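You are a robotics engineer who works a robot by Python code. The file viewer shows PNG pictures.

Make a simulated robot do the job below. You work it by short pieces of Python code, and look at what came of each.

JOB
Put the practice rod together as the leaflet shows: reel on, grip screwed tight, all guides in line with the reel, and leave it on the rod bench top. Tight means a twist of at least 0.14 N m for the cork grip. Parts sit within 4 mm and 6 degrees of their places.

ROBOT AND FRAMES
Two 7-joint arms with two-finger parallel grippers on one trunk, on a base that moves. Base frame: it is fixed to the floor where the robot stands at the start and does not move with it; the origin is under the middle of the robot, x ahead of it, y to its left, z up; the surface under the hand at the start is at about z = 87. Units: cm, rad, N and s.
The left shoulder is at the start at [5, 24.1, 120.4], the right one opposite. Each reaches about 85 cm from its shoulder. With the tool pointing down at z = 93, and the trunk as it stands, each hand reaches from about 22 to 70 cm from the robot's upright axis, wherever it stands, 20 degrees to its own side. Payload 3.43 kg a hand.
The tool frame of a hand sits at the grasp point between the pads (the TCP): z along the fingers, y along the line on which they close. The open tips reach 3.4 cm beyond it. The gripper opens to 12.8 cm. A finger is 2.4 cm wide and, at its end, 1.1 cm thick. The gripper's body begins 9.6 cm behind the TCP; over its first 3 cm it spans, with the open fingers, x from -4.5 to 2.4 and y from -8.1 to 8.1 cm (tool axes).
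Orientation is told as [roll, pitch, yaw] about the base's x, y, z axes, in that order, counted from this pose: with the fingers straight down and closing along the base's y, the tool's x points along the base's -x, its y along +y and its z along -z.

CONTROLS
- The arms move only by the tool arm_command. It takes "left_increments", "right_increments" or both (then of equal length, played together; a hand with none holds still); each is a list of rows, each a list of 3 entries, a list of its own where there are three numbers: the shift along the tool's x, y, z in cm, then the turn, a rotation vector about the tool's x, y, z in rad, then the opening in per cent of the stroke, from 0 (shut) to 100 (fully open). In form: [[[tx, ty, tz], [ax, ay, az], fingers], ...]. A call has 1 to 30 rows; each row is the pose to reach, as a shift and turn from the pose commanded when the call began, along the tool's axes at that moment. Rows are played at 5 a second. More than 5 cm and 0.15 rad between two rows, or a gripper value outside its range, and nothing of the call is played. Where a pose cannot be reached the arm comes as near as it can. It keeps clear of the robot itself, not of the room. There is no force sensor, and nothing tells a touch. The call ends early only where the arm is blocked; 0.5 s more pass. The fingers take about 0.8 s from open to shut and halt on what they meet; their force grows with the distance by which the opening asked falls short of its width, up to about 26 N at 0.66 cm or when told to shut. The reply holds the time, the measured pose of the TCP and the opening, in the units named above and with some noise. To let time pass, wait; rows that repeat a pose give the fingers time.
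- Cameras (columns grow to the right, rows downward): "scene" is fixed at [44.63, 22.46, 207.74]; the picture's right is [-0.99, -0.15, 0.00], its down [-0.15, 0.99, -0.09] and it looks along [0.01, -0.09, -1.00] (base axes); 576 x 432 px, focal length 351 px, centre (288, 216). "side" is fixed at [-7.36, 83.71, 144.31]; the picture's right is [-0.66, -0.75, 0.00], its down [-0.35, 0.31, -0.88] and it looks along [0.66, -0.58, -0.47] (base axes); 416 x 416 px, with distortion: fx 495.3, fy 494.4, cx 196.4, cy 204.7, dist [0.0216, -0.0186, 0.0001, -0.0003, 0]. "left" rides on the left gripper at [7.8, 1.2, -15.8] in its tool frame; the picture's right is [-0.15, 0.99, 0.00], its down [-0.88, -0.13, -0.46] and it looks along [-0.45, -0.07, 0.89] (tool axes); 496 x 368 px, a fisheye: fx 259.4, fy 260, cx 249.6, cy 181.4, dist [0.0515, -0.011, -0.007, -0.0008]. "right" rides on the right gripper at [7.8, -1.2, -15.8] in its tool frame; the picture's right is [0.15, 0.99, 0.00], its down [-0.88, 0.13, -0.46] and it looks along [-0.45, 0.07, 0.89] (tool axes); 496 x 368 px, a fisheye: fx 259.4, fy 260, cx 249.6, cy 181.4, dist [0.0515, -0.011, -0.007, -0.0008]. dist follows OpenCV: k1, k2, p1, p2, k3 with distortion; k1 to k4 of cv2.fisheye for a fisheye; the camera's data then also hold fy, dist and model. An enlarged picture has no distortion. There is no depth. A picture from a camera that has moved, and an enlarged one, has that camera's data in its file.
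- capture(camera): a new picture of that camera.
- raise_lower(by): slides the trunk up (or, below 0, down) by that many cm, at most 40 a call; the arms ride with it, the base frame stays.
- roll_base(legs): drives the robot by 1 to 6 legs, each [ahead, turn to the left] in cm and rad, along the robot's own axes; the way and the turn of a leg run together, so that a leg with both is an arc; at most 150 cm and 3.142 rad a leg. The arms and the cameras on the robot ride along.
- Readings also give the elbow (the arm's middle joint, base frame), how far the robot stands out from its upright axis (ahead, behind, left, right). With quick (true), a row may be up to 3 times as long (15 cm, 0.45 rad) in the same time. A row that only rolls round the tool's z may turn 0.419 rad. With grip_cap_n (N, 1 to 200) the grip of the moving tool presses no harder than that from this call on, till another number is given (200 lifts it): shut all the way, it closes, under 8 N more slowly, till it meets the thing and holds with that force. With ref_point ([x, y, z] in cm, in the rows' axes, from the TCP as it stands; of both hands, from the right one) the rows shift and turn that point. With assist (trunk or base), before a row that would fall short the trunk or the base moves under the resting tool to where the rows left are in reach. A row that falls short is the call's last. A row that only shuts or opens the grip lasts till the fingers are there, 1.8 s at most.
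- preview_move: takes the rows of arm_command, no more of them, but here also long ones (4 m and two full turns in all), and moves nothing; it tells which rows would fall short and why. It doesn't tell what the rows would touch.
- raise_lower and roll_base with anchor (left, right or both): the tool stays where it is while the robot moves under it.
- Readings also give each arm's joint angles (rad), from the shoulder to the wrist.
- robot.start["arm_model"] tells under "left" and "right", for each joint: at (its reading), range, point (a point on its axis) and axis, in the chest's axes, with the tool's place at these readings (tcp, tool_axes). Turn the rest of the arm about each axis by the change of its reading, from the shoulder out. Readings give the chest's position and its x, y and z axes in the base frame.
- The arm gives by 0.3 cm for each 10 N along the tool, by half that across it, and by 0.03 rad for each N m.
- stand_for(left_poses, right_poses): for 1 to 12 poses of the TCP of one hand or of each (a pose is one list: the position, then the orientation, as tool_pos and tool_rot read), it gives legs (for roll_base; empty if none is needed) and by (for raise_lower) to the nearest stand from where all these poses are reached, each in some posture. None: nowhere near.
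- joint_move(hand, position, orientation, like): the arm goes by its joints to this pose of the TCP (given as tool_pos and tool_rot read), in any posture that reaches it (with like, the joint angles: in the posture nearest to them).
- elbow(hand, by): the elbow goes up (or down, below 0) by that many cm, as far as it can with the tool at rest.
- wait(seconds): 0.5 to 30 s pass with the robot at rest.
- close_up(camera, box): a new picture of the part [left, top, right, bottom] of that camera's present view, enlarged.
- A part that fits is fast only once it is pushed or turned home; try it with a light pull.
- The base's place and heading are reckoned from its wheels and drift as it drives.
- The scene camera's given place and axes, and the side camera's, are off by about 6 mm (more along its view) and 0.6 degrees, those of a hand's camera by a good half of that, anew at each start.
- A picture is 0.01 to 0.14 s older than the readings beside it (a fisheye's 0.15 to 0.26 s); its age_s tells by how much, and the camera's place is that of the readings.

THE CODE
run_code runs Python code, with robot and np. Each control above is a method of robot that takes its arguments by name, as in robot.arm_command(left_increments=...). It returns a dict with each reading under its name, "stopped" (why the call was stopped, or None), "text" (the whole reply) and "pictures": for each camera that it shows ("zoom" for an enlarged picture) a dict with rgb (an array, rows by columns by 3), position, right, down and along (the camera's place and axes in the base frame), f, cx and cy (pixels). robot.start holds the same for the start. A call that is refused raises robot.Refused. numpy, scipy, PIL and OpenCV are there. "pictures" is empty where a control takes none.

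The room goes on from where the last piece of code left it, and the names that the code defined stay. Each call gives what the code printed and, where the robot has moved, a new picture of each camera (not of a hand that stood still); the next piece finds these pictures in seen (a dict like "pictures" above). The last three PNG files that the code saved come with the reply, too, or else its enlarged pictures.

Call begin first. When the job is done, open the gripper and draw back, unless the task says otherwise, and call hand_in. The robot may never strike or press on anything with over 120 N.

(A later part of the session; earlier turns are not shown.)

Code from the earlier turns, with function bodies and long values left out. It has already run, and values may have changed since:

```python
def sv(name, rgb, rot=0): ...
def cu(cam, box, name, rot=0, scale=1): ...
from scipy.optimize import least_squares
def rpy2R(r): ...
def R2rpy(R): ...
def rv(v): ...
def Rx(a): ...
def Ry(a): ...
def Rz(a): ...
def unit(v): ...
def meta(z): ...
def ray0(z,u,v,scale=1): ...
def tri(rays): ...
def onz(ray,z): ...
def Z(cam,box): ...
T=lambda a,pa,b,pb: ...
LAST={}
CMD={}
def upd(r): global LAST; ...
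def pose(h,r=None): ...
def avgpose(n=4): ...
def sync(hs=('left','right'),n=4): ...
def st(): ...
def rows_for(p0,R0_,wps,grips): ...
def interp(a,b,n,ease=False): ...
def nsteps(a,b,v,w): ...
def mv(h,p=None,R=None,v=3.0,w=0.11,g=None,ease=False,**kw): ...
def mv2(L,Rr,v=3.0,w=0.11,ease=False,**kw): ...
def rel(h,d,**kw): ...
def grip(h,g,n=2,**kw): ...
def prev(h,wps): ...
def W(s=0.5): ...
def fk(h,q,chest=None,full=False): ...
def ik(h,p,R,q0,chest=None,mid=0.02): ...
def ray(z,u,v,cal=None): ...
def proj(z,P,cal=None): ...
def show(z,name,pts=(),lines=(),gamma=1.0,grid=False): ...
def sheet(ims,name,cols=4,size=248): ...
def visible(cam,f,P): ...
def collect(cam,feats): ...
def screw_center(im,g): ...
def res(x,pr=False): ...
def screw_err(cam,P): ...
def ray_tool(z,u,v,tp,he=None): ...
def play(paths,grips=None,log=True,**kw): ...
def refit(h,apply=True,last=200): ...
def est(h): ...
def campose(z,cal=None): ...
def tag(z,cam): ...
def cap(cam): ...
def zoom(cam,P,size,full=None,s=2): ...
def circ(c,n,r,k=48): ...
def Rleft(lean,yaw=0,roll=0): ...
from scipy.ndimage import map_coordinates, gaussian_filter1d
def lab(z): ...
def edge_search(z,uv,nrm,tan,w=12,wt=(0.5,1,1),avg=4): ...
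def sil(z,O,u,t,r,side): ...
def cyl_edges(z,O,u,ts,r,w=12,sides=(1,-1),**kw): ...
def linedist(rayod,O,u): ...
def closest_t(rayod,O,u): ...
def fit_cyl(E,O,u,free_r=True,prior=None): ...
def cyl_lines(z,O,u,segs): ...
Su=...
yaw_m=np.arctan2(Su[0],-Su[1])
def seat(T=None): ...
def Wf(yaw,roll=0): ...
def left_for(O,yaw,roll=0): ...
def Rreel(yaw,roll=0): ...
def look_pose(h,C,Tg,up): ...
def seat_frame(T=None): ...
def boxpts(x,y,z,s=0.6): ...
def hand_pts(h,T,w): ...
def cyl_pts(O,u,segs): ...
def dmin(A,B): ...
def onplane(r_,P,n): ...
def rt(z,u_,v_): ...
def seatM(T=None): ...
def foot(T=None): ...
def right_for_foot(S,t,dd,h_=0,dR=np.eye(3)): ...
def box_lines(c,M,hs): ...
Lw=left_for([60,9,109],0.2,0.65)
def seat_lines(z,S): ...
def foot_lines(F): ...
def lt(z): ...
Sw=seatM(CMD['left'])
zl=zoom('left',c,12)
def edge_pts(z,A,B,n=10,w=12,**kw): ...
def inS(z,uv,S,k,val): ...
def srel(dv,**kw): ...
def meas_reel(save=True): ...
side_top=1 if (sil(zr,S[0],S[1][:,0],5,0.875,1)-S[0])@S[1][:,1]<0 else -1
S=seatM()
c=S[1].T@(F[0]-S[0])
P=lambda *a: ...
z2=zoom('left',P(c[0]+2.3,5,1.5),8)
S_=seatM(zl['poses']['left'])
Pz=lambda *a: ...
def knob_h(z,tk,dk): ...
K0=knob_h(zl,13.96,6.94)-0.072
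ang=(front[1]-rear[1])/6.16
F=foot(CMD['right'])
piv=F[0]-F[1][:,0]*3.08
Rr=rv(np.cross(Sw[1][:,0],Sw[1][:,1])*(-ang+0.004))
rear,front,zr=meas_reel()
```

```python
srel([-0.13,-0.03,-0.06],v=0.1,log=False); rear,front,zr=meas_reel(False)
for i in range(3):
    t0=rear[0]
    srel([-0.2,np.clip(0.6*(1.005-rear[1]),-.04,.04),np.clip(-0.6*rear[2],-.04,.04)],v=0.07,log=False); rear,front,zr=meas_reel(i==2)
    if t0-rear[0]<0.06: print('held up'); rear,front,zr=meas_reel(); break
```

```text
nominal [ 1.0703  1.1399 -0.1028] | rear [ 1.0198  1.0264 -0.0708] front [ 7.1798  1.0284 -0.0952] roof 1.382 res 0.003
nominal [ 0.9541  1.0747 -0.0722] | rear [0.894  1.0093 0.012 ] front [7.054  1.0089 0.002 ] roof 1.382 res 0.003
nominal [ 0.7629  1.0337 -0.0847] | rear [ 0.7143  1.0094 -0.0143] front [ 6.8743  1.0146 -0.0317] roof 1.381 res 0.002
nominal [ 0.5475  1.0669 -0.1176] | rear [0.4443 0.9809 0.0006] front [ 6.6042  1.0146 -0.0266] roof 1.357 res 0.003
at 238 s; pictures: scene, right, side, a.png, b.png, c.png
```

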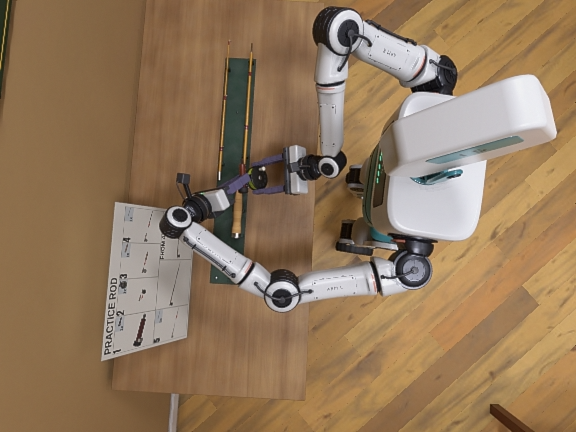

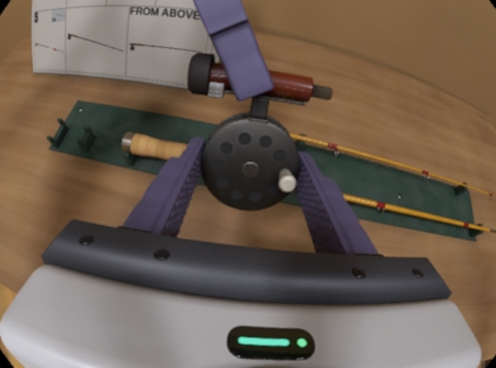

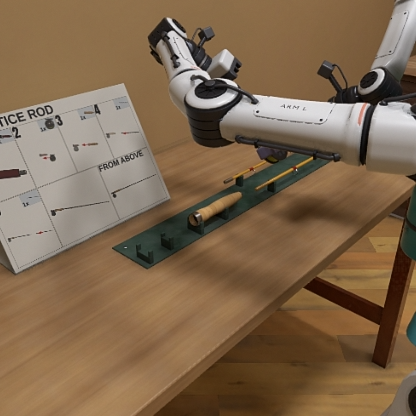

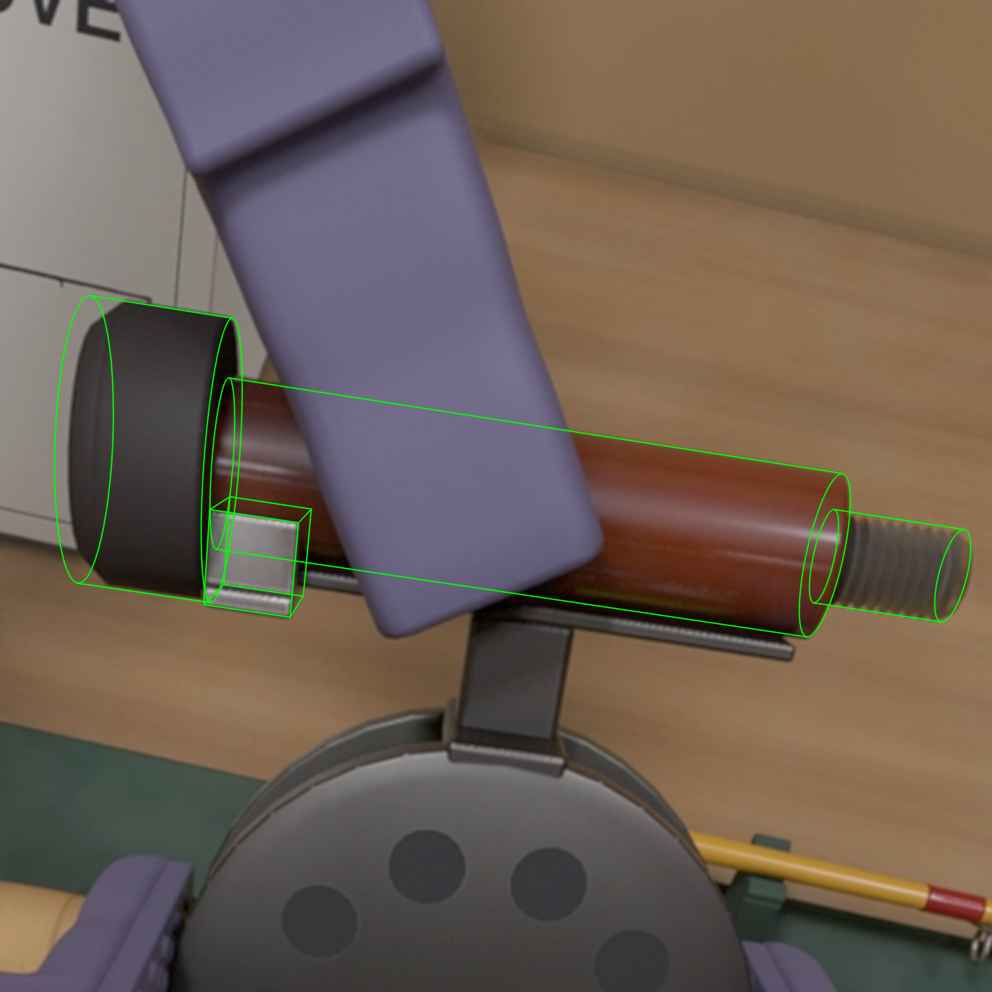

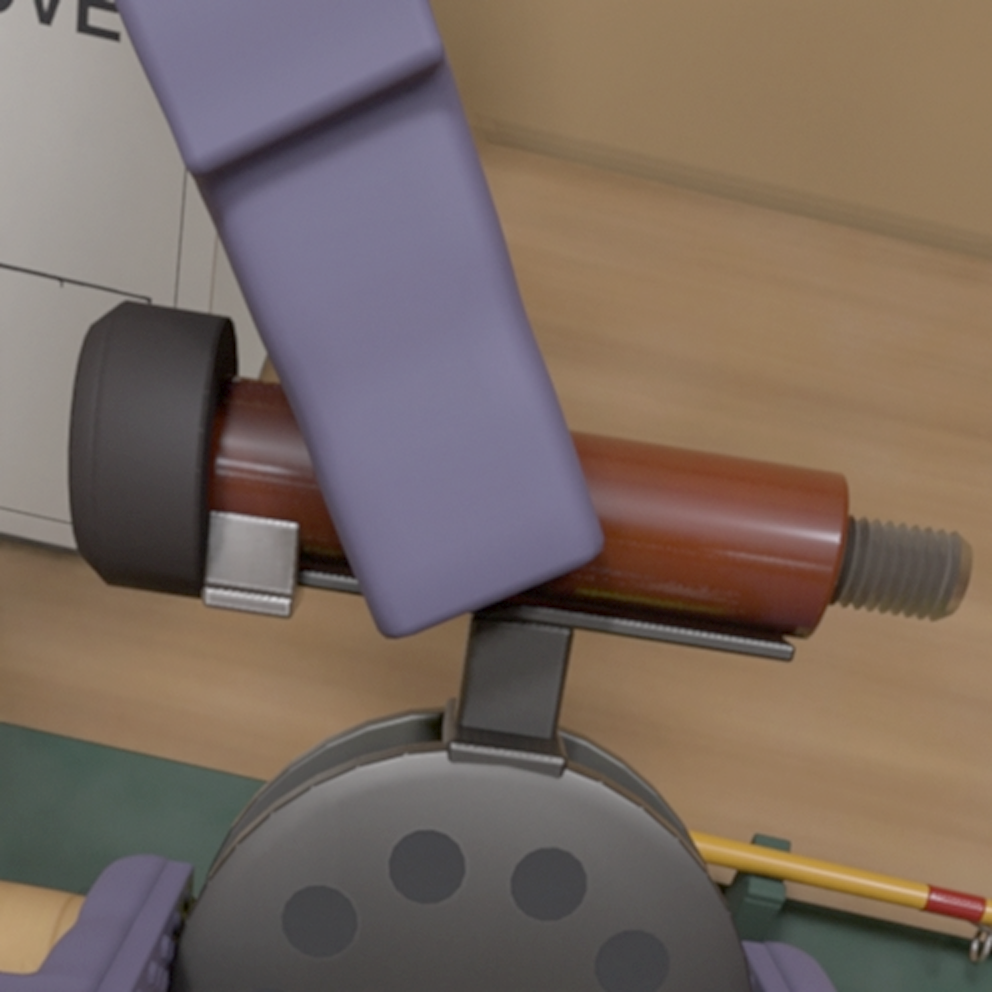

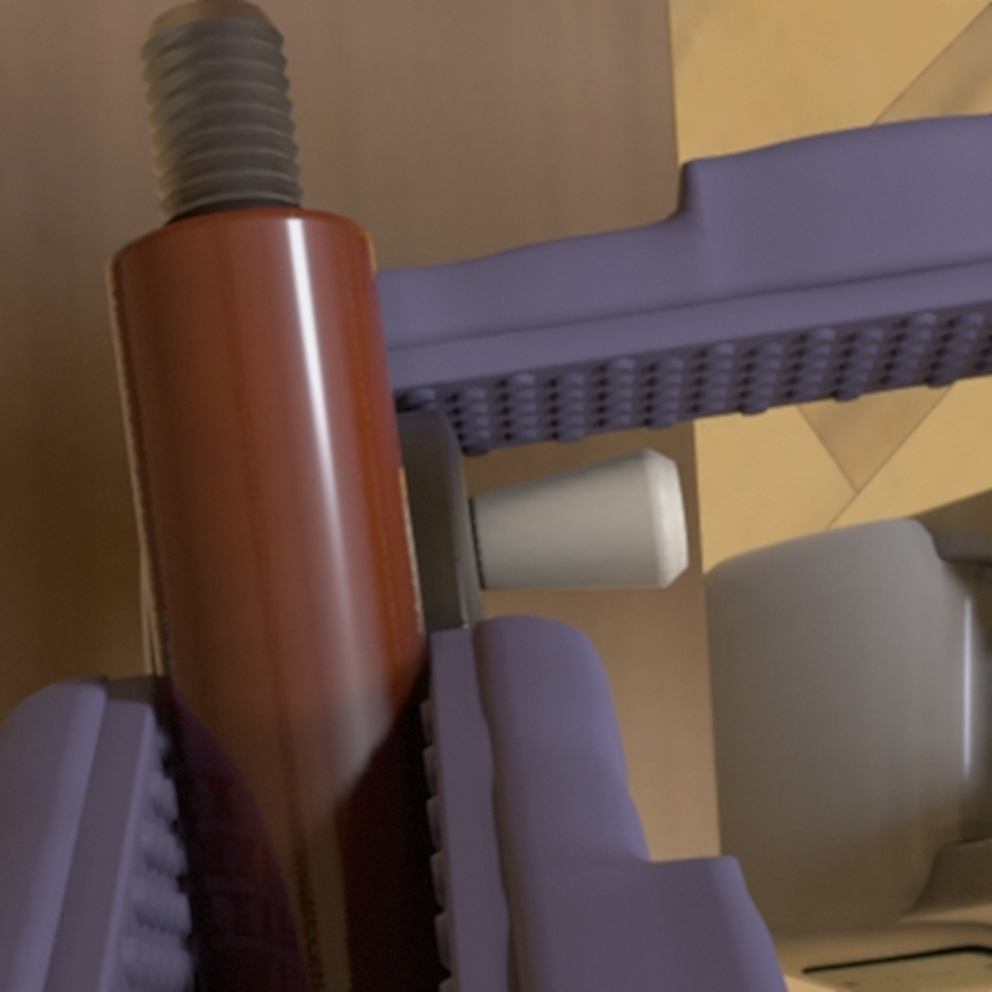

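```python
def cmd_rel():
    S=seatM(CMD['left']); F=foot(CMD['right']); return S[1].T@(F[0]-F[1][:,0]*3.08-S[0])
off0=cmd_rel()[0]-rear[0]
for i in range(5):
    srel([-0.15,0,0],v=0.05,log=False); rear,front,zr=meas_reel(i==4); print('   cmd t %.3f  lag %.3f'%(cmd_rel()[0]-off0,rear[0]-(cmd_rel()[0]-off0)))
```

```text
nominal [ 0.3985  1.0383 -0.0708] | rear [0.2561 0.9854 0.0042] front [ 6.4159  1.0192 -0.0202] roof 1.358 res 0.002
   cmd t 0.294  lag -0.038
nominal [ 0.2681  1.0464 -0.1098] | rear [ 0.1496  0.9889 -0.0008] front [ 6.3095  1.0222 -0.0252] roof 1.357 res 0.005
   cmd t 0.144  lag 0.005
nominal [ 0.0865  1.0617 -0.0631] | rear [0.0138 1.0403 0.0437] front [6.1737 1.0213 0.0203] roof 1.383 res 0.004
   cmd t -0.006  lag 0.019
nominal [ 0.0306  1.1158 -0.027 ] | rear [0.0176 1.0428 0.0507] front [6.1776 1.025  0.0333] roof 1.381 res 0.004
   cmd t -0.156  lag 0.173
nominal [-0.0572  1.169   0.0024] | rear [0.0139 1.0102 0.0438] front [6.1738 1.0261 0.0202] roof 1.358 res 0.002
   cmd t -0.306  lag 0.320
at 244 s; pictures: scene, right, side, a.png, b.png, c.png
```

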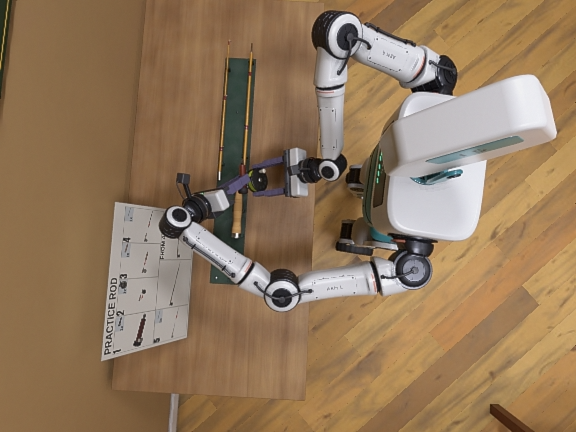

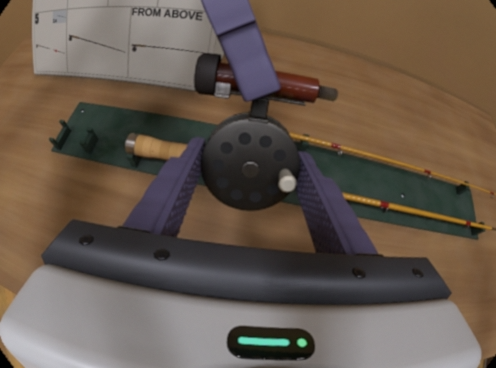

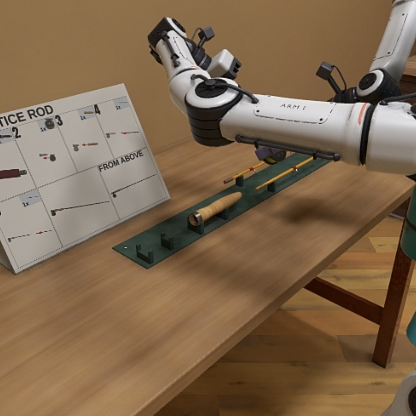

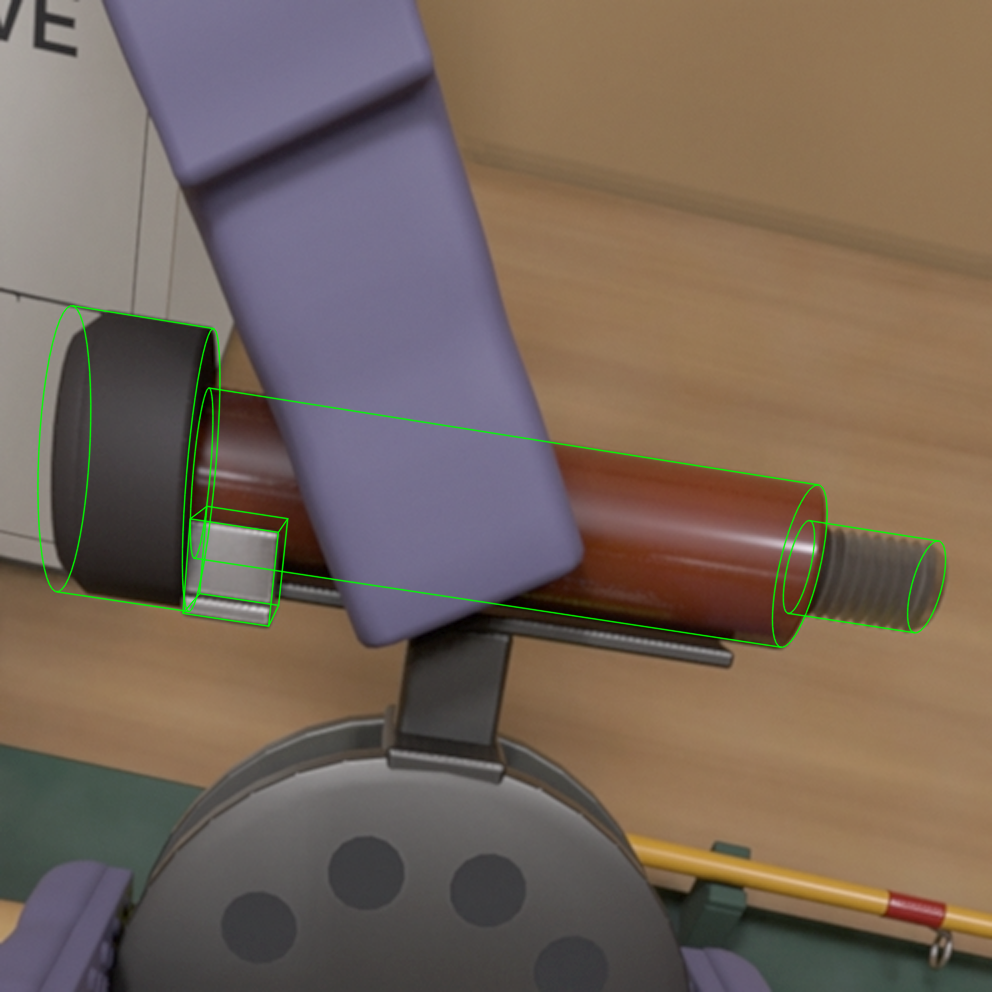

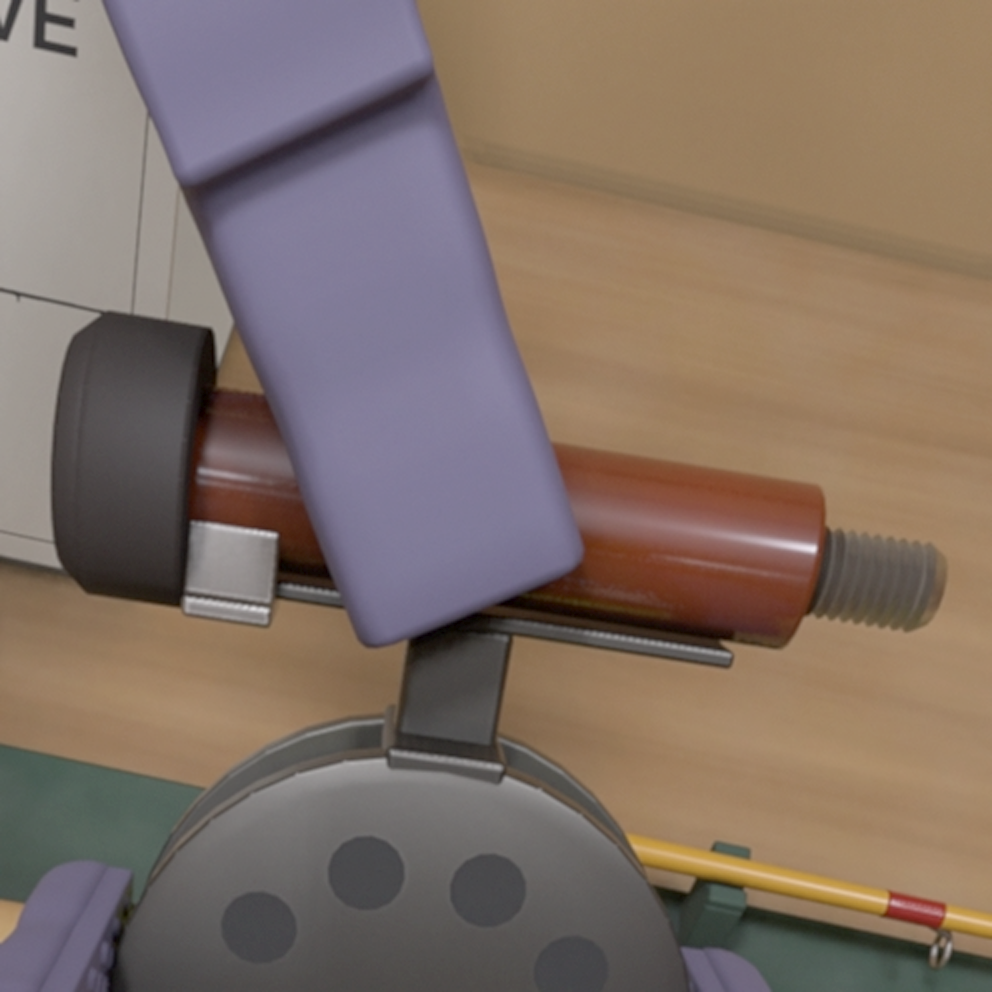

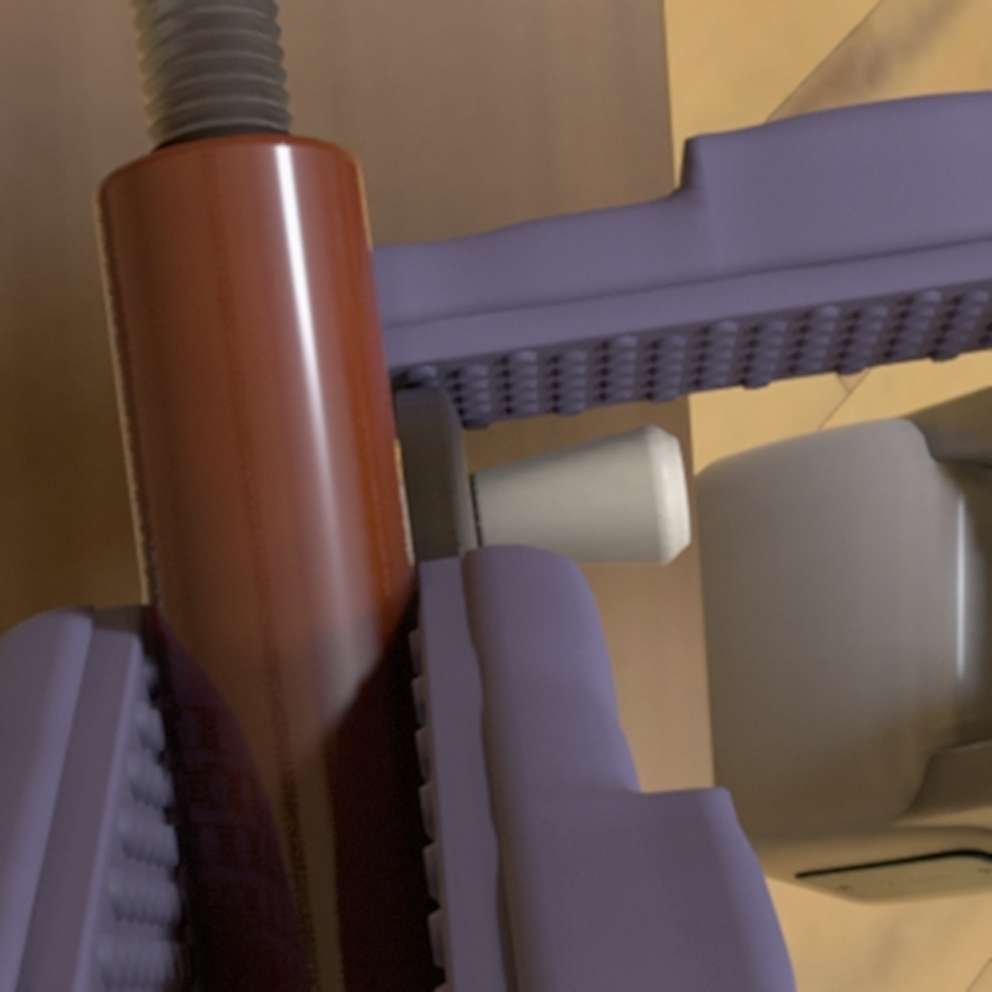

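```python
for dt in (0.3,0.1,0.1):
    srel([dt,0,0],v=0.05,log=False); rear,front,zr=meas_reel(False); print('   cmd t %.3f  lag %.3f'%(cmd_rel()[0]-off0,rear[0]-(cmd_rel()[0]-off0)))
show(zr,'a.png',gamma=0.7);
```

```text
nominal [ 0.115   1.0898 -0.0475] | rear [0.0149 1.0399 0.0492] front [6.1748 1.0204 0.0248] roof 1.383 res 0.003
   cmd t -0.006  lag 0.021
nominal [ 0.099   1.1217 -0.0409] | rear [0.0207 1.042  0.0475] front [6.1806 1.0238 0.0265] roof 1.380 res 0.003
   cmd t 0.094  lag -0.074
nominal [ 0.1577  1.1261 -0.0507] | rear [0.0181 1.0409 0.0461] front [6.178  1.0239 0.0179] roof 1.381 res 0.002
   cmd t 0.194  lag -0.176
at 248 s; pictures: scene, right, side, a.png
```

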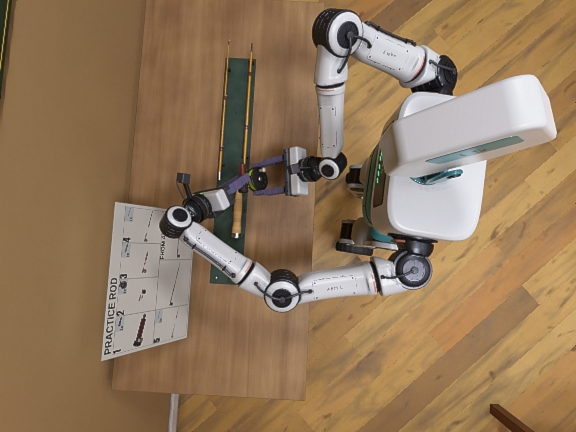

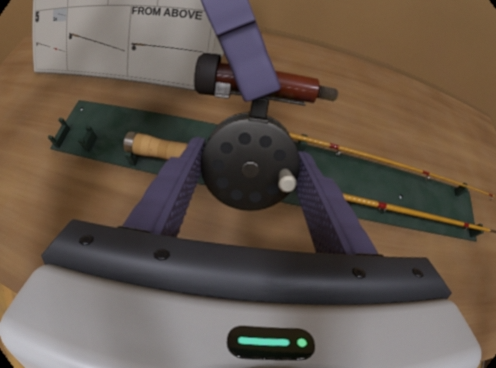

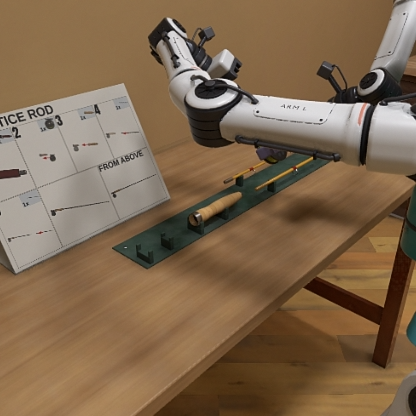

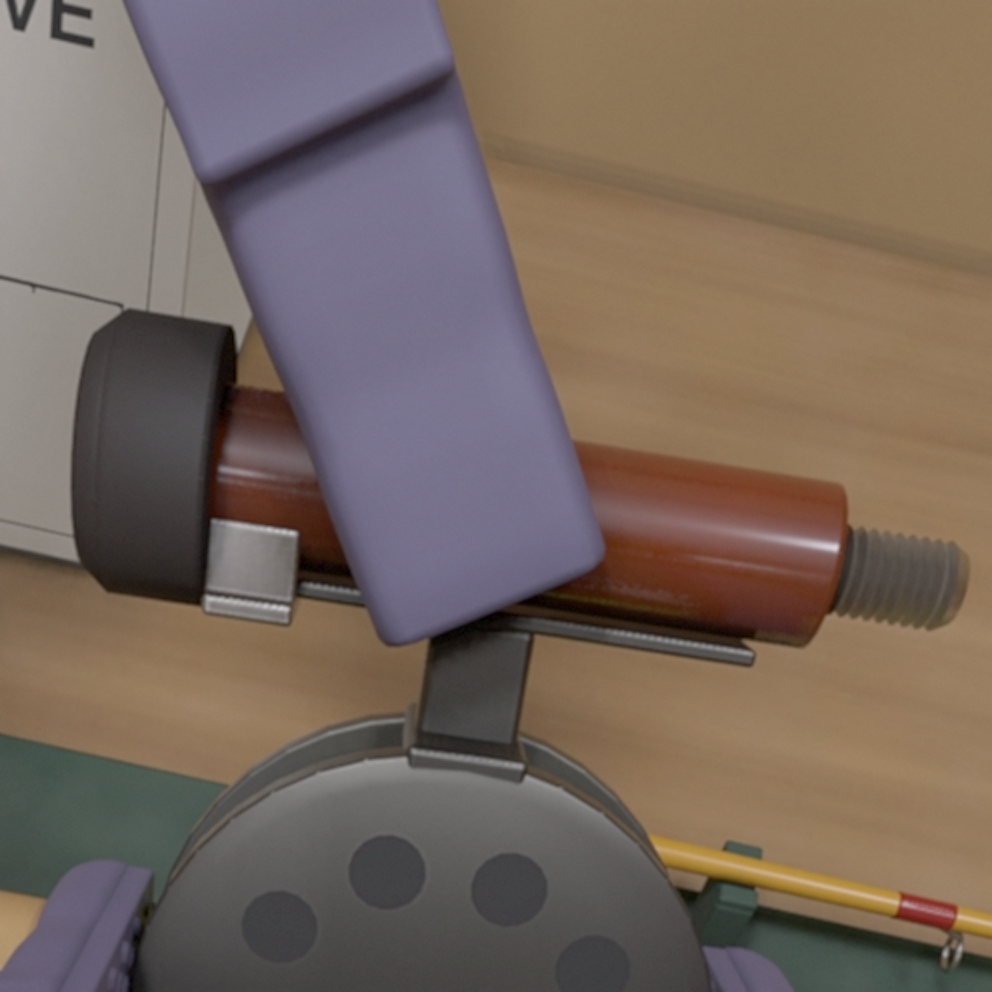

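```python
srel([-0.19,0,0],v=0.07,log=False); W()
grip('right',60,log=False); W(1.0); print(LAST['right_grip_width'])
S=seatM(); zr=zoom('right',S[0]+S[1]@[3.2,2.5,0],13); show(zr,'a.png',gamma=0.7,lines=foot_lines(foot()));
```

```text
7.72
at 252 s; pictures: scene, right, side, a.png
```

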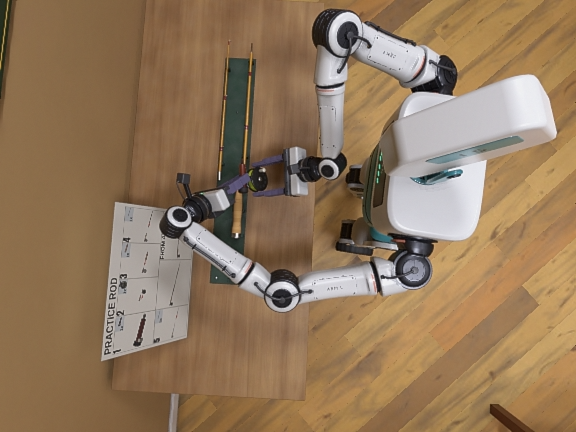

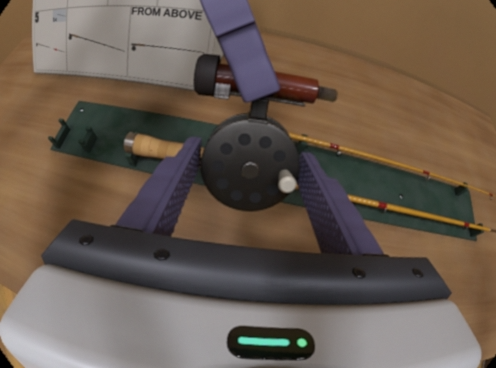

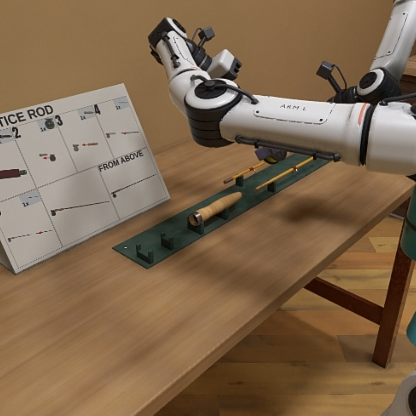

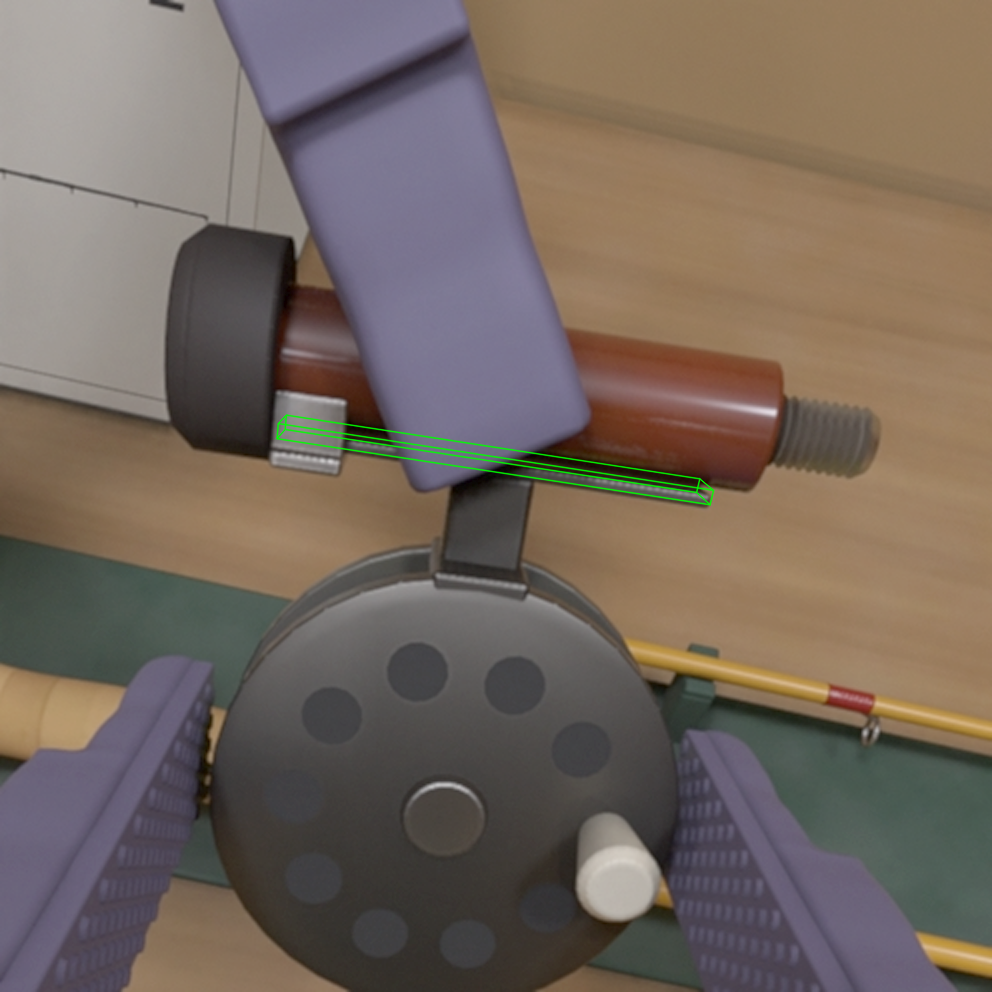

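```python
grip('right',78,log=False)
mv('right',CMD['right'][0]-CMD['right'][1][:,2]*7,v=1.5)
Lpark=left_for([55,42,110],0.0,0.0)
mv('left',Lw[0]+[0,6,3],v=1.5,ease=True); mv('left',*Lpark,v=2,w=0.08,ease=True)
def Rright(lean,yaw=0,roll=0): return Rz(yaw)@Ry(roll)@Rx(lean)@rpy2R([0,0,-np.pi/2])
C0=np.array([62.3,23.4,90.5]); Cu=Su.copy(); Cu[2]=0; Cu=unit(Cu)
wa=(np.array([54,2,106.]),rpy2R([0,0.3,-2.2])); Rg=Rright(0.52,yaw_m,-0.7); wb=(C0+Cu*7-Rg[:,2]*12,Rg); Rg2=Rright(0.52,yaw_m,0); wc=(C0+Cu*5-Rg2[:,2]*10,Rg2)
q=LAST['right_joint angles']
for w in (wa,wb,wc):
    q,e,m=ik('right',*w,q); print(w[0].round(1),q.round(2),round(e,2),round(m,2))
prev('right',[wa,wb,wc]); st()
```

```text
[ 54.   2. 106.] [ 1.82  0.36 -1.65  1.81 -1.49  1.26  0.52] 0.0 0.7
[56.8  9.9 98.5] [ 1.3   0.36 -1.57  1.96 -2.51  1.02 -0.06] 0.0 0.35
[63.2 13.5 99.2] [ 1.49  0.   -1.52  0.99 -1.32  1.17 -0.75] 0.0 0.4
every row is in reach
left [ 55.1   40.56 112.07] [0.002 0.519 1.572] w 1.64 err [0.0216 0.0505 0.0087] rot [0.001  0.0017 0.0002] 
    q [ 1.396  1.227 -0.993  1.36   1.96  -1.866  1.847] elb [ 27.44  52.81 121.2 ]
right [ 49.53   3.92 109.69] [-0.005  0.916 -2.949] w 10.03 err [ 0.0424  0.1652 -0.1101] rot [-0.0024  0.0038  0.0051] 
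    q [ 2.276  0.01  -1.93   2.276 -2.073  1.323  2.231] elb [ 39.26 -22.57 141.84]
t 260.5 chest [10.12, 0.09, 122.42]
at 261 s; pictures: scene, right, left, side
```

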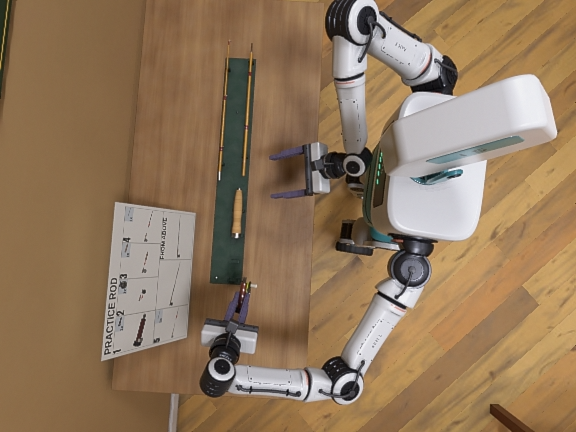

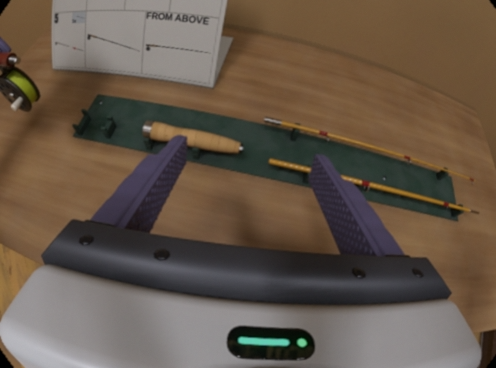

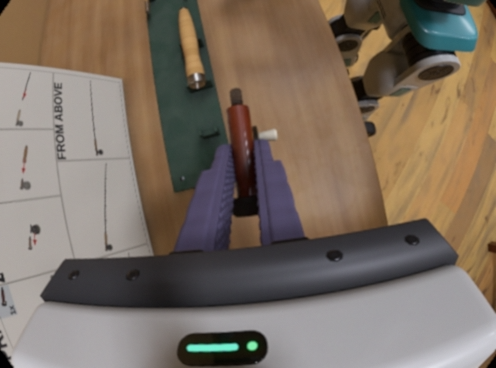

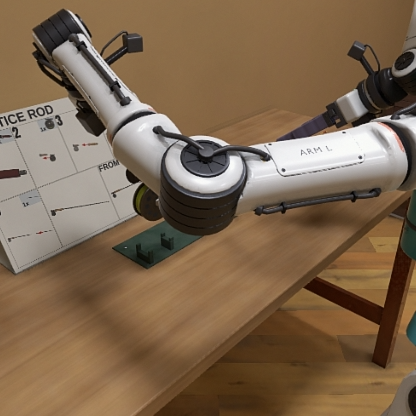

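```python
mv('right',*wa,g=55); mv('right',*wb,v=2); W(); c1=zoom('right',C0+Cu*8,19)
mv('right',*wc,v=2); W(); c2=zoom('right',C0+Cu*8,19); st()
csegs=[(0,1.4,1.5),(15.8,16.3,0.68)]
show(c1,'a.png',lines=cyl_lines(c1,C0,Cu,csegs)); show(c2,'b.png',lines=cyl_lines(c2,C0,Cu,csegs));
```

```text
left [ 55.11  40.52 112.08] [0.002 0.519 1.572] w 1.64 err [0.0316 0.0105 0.0187] rot [0.001  0.0017 0.0002] 
    q [ 1.478  1.239 -1.103  1.358  1.993 -1.843  1.836] elb [ 26.94  52.62 122.21]
right [63.29 13.41 98.99] [ 0.002  0.522 -1.482] w 7.02 err [ 0.0959 -0.0614 -0.1882] rot [ 0.0021 -0.0015 -0.002 ] 
    q [ 1.679 -0.03  -1.888  0.979 -0.906  0.993 -0.852] elb [ 45.98 -21.67 125.19]
t 268.1 chest [10.06, 0.03, 122.19]
at 268 s; pictures: scene, right, side, a.png, b.png
```

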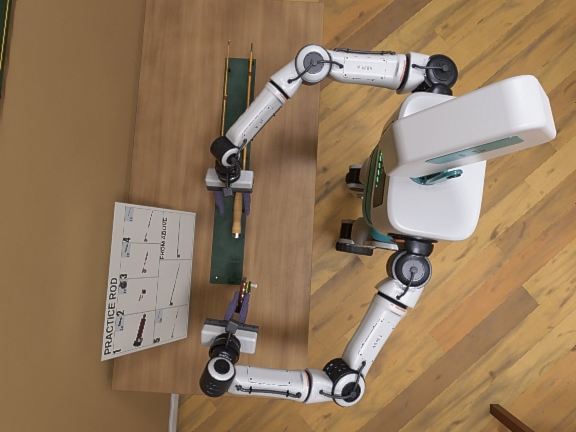

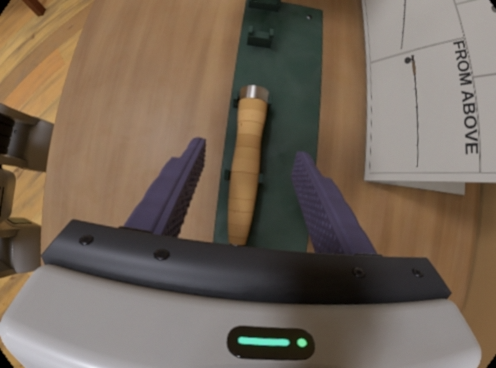

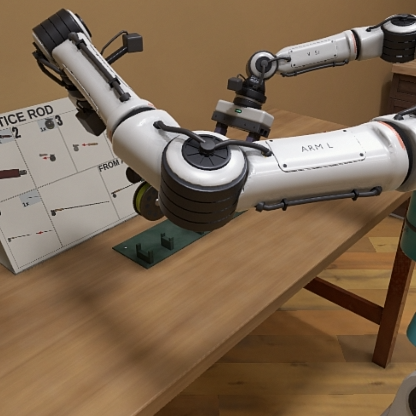

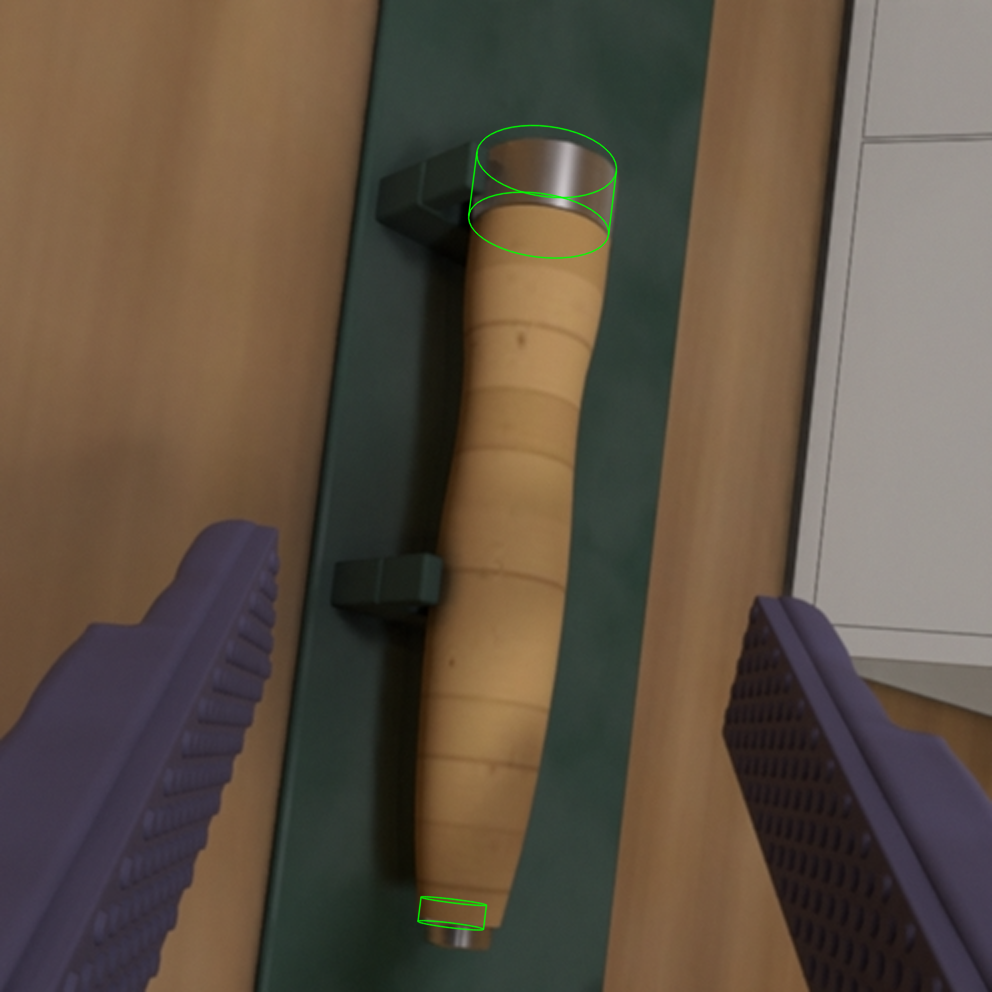

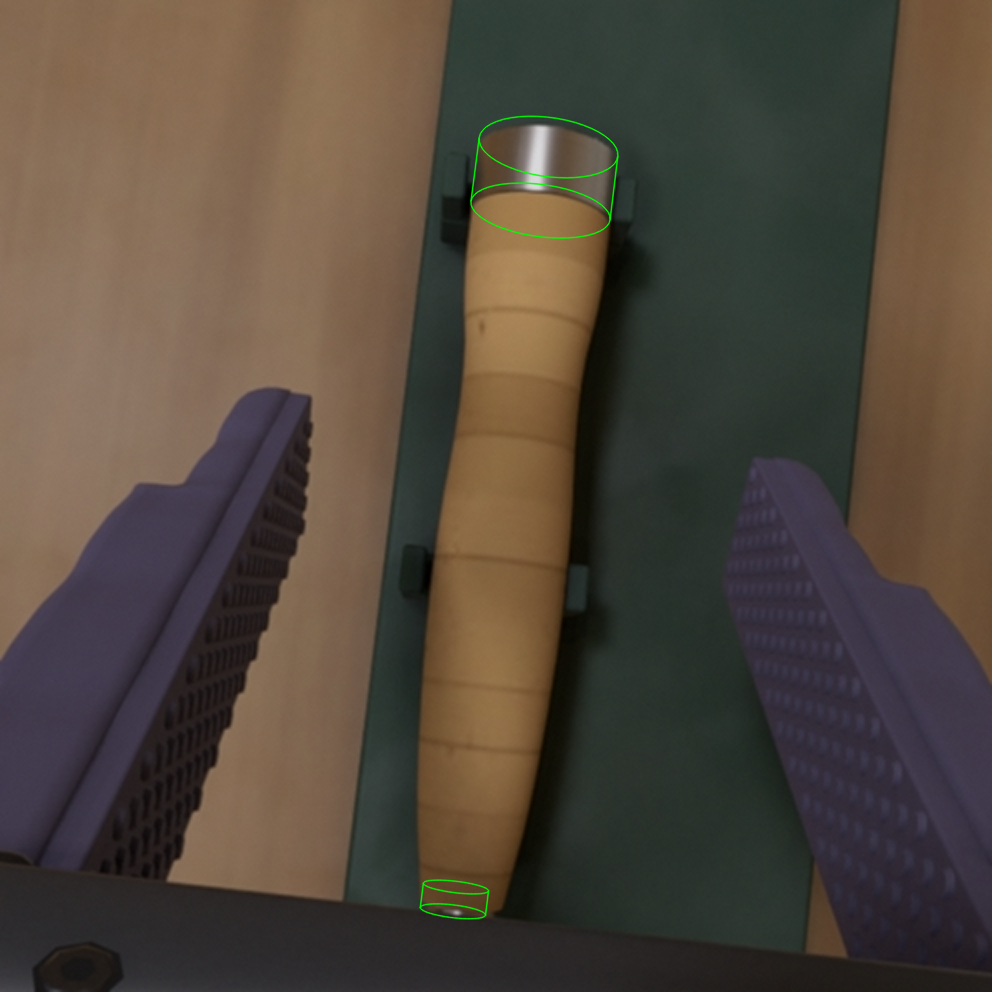

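```python
def pairs(z,O,u,ts,r,w=12,**kw):
    out=[]
    for t in ts:
        E=cyl_edges(z,O,u,[t],r,w,**kw)
        if len(E)==2: out.append((ray(z,*E[0][1]),ray(z,*E[1][1]),t,z))
    return out
def fit_axis(PP,O,u,pri=(2,0.3),verbose=True):
    a=unit(np.cross(u,[0.1,0.2,1])); b=np.cross(u,a)
    par=lambda x:(O+a*x[0]+b*x[1],unit(u+a*x[2]+b*x[3]))
    def f(x):
        O2,u2=par(x); return np.r_[[(linedist(p[0],O2,u2)+linedist(p[1],O2,u2))/2/0.01 for p in PP],x[:2]/pri[0],x[2:]/pri[1]]
    s=least_squares(f,np.zeros(4),loss='soft_l1'); s=least_squares(f,s.x,loss='cauchy'); O2,u2=par(s.x)
    if verbose: print('axis fit n',len(PP),'med res %.4f'%(0.01*np.median(abs(s.fun[:-4]))),O2,u2)
    return O2,u2
ct=[0,1.4,2.5,4.7,6.5,8.7,11,13,15,16.3]; cr=[1.5,1.48,1.45,1.24,1.33,1.42,1.37,1.22,1.0,0.8]
crad=lambda t: float(np.interp(t,ct,cr))
CO=C0+Cu*0.2; CU=Cu
for w_ in (16,8):
    PP=pairs(c1,CO,CU,np.arange(1.8,15.6,0.4),crad,w_)+pairs(c2,CO,CU,np.arange(1.8,15.2,0.4),crad,w_)
    CO,CU=fit_axis(PP,CO,CU)
    prof={}
    for p in PP: prof.setdefault(round(p[2],1),[]).append(abs(linedist(p[0],CO,CU)-linedist(p[1],CO,CU))/2)
    ct=[0,1.4]+sorted(prof)+[16.3]; cr=[1.5,1.5]+[np.mean(prof[t]) for t in sorted(prof)]+[0.8]
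print([(float(t),round(float(r),2)) for t,r in zip(ct,cr)])
def t_on_top(z,uv,O,u,r):
    o,d_=ray(z,*uv); f=lambda s_: np.linalg.norm(np.cross(o+d_*s_-O,u))-r
    ss=np.linspace(5,60,5501); k=np.argmax([f(x)<0 for x in ss]); return (o+d_*ss[k]-O)@u
for z,uv,r in [(c1,(548,139),1.5),(c2,(545,125),1.5),(c1,(540,206),1.5),(c2,(540,191),1.5),(c1,(460,948),0.68),(c1,(460,925),0.8)]: print(t_on_top(z,uv,CO,CU,r))
for z,uv in [(c2,(455,205)),(c2,(415,546)),(c2,(412,592))]: print('post',(onz(ray(z,*uv),90.2)-CO)@CU)
print(tri([ray(c1,433,555),ray(c2,418,546)]))
```

```text
axis fit n 69 med res 0.0013 [62.3275 23.2017 90.5877] [ 0.0988 -0.9951 -0.0013]
axis fit n 69 med res 0.0012 [62.3273 23.2016 90.5884] [ 0.0989 -0.9951 -0.0014]
[(0.0, 1.5), (1.4, 1.5), (1.8, 1.48), (2.2, 1.48), (2.6, 1.47), (3.0, 1.45), (3.4, 1.41), (3.8, 1.36), (4.2, 1.3), (4.6, 1.27), (5.0, 1.26), (5.4, 1.25), (5.8, 1.26), (6.2, 1.27), (6.6, 1.29), (7.0, 1.32), (7.4, 1.35), (7.8, 1.37), (8.2, 1.38), (8.6, 1.44), (9.0, 1.36), (9.4, 1.36), (9.8, 1.36), (10.2, 1.39), (10.6, 1.38), (11.0, 1.37), (11.4, 1.35), (11.8, 1.33), (12.2, 1.3), (12.6, 1.28), (13.0, 1.25), (13.4, 1.21), (13.8, 1.17), (14.2, 1.13), (14.6, 1.07), (15.0, 1.01), (15.4, 0.95), (16.3, 0.8)]
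0.08820607866774581
0.010673163744482989
1.4780744106200268
1.3743144180166618
16.490487352449893
16.02188785242428
post 1.2048611555211524
post 8.634653877507676
post 9.612946153096729
(array([61.4393, 14.3972, 90.4261]), [0.026, 0.026])
at 268 s; pictures: none, as the robot has not moved
```

```python
CO=CO+CU*0.05
ct=[0,1.4,2.4,3.0,3.8,4.4,5.3,6.4,7.4,8.4,9.5,10.6,11.8,13,14.2,15.4,15.95]; cr=[1.5,1.49,1.48,1.45,1.36,1.28,1.25,1.28,1.35,1.39,1.4,1.38,1.33,1.25,1.13,0.95,0.82]
yc=np.arctan2(CU[0],-CU[1]); Rg=Rright(0.52,yc,0); pg=CO+CU*5.5-2.2*Rg[:,2]
mv('right',pg-4*Rg[:,2],Rg,g=38,v=1.5); mv('right',pg,v=0.7); W(); st()
c3=zoom('right',CO+CU*5,14)
PP=pairs(c3,CO,CU,np.arange(1.8,10,0.4),crad,10); CO3,CU3=fit_axis(PP,CO,CU,pri=(0.1,0.005))
Tg=est('right'); print('in tool',Tg[1].T@(CO3+CU3*5.5-Tg[0]),Tg[1].T@CU3)
show(c3,'a.png',lines=cyl_lines(c3,CO,CU,csegs));
```

```text
left [ 55.11  40.52 112.04] [0.002 0.519 1.572] w 1.64 err [ 0.0316  0.0105 -0.0213] rot [0.001  0.0017 0.0002] 
    q [ 1.477  1.239 -1.103  1.36   1.993 -1.841  1.836] elb [ 26.88  52.73 122.24]
right [63.06 16.63 92.38] [ 0.     0.521 -1.475] w 4.82 err [ 0.0758  0.0389 -0.1097] rot [ 0.001   0.0001 -0.0033] 
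    q [ 1.529 -0.162 -1.909  0.794 -0.941  0.948 -0.92 ] elb [ 45.06 -17.43 120.54]
t 271.3 chest [10.06, 0.04, 122.19]
axis fit n 21 med res 0.0019 [62.4005 23.1587 90.5915] [ 0.0978 -0.9952 -0.0014]
in tool [0.0077 0.0353 2.1642] [-0.868   0.0022 -0.4965]
at 271 s; pictures: scene, right, side, a.png
```

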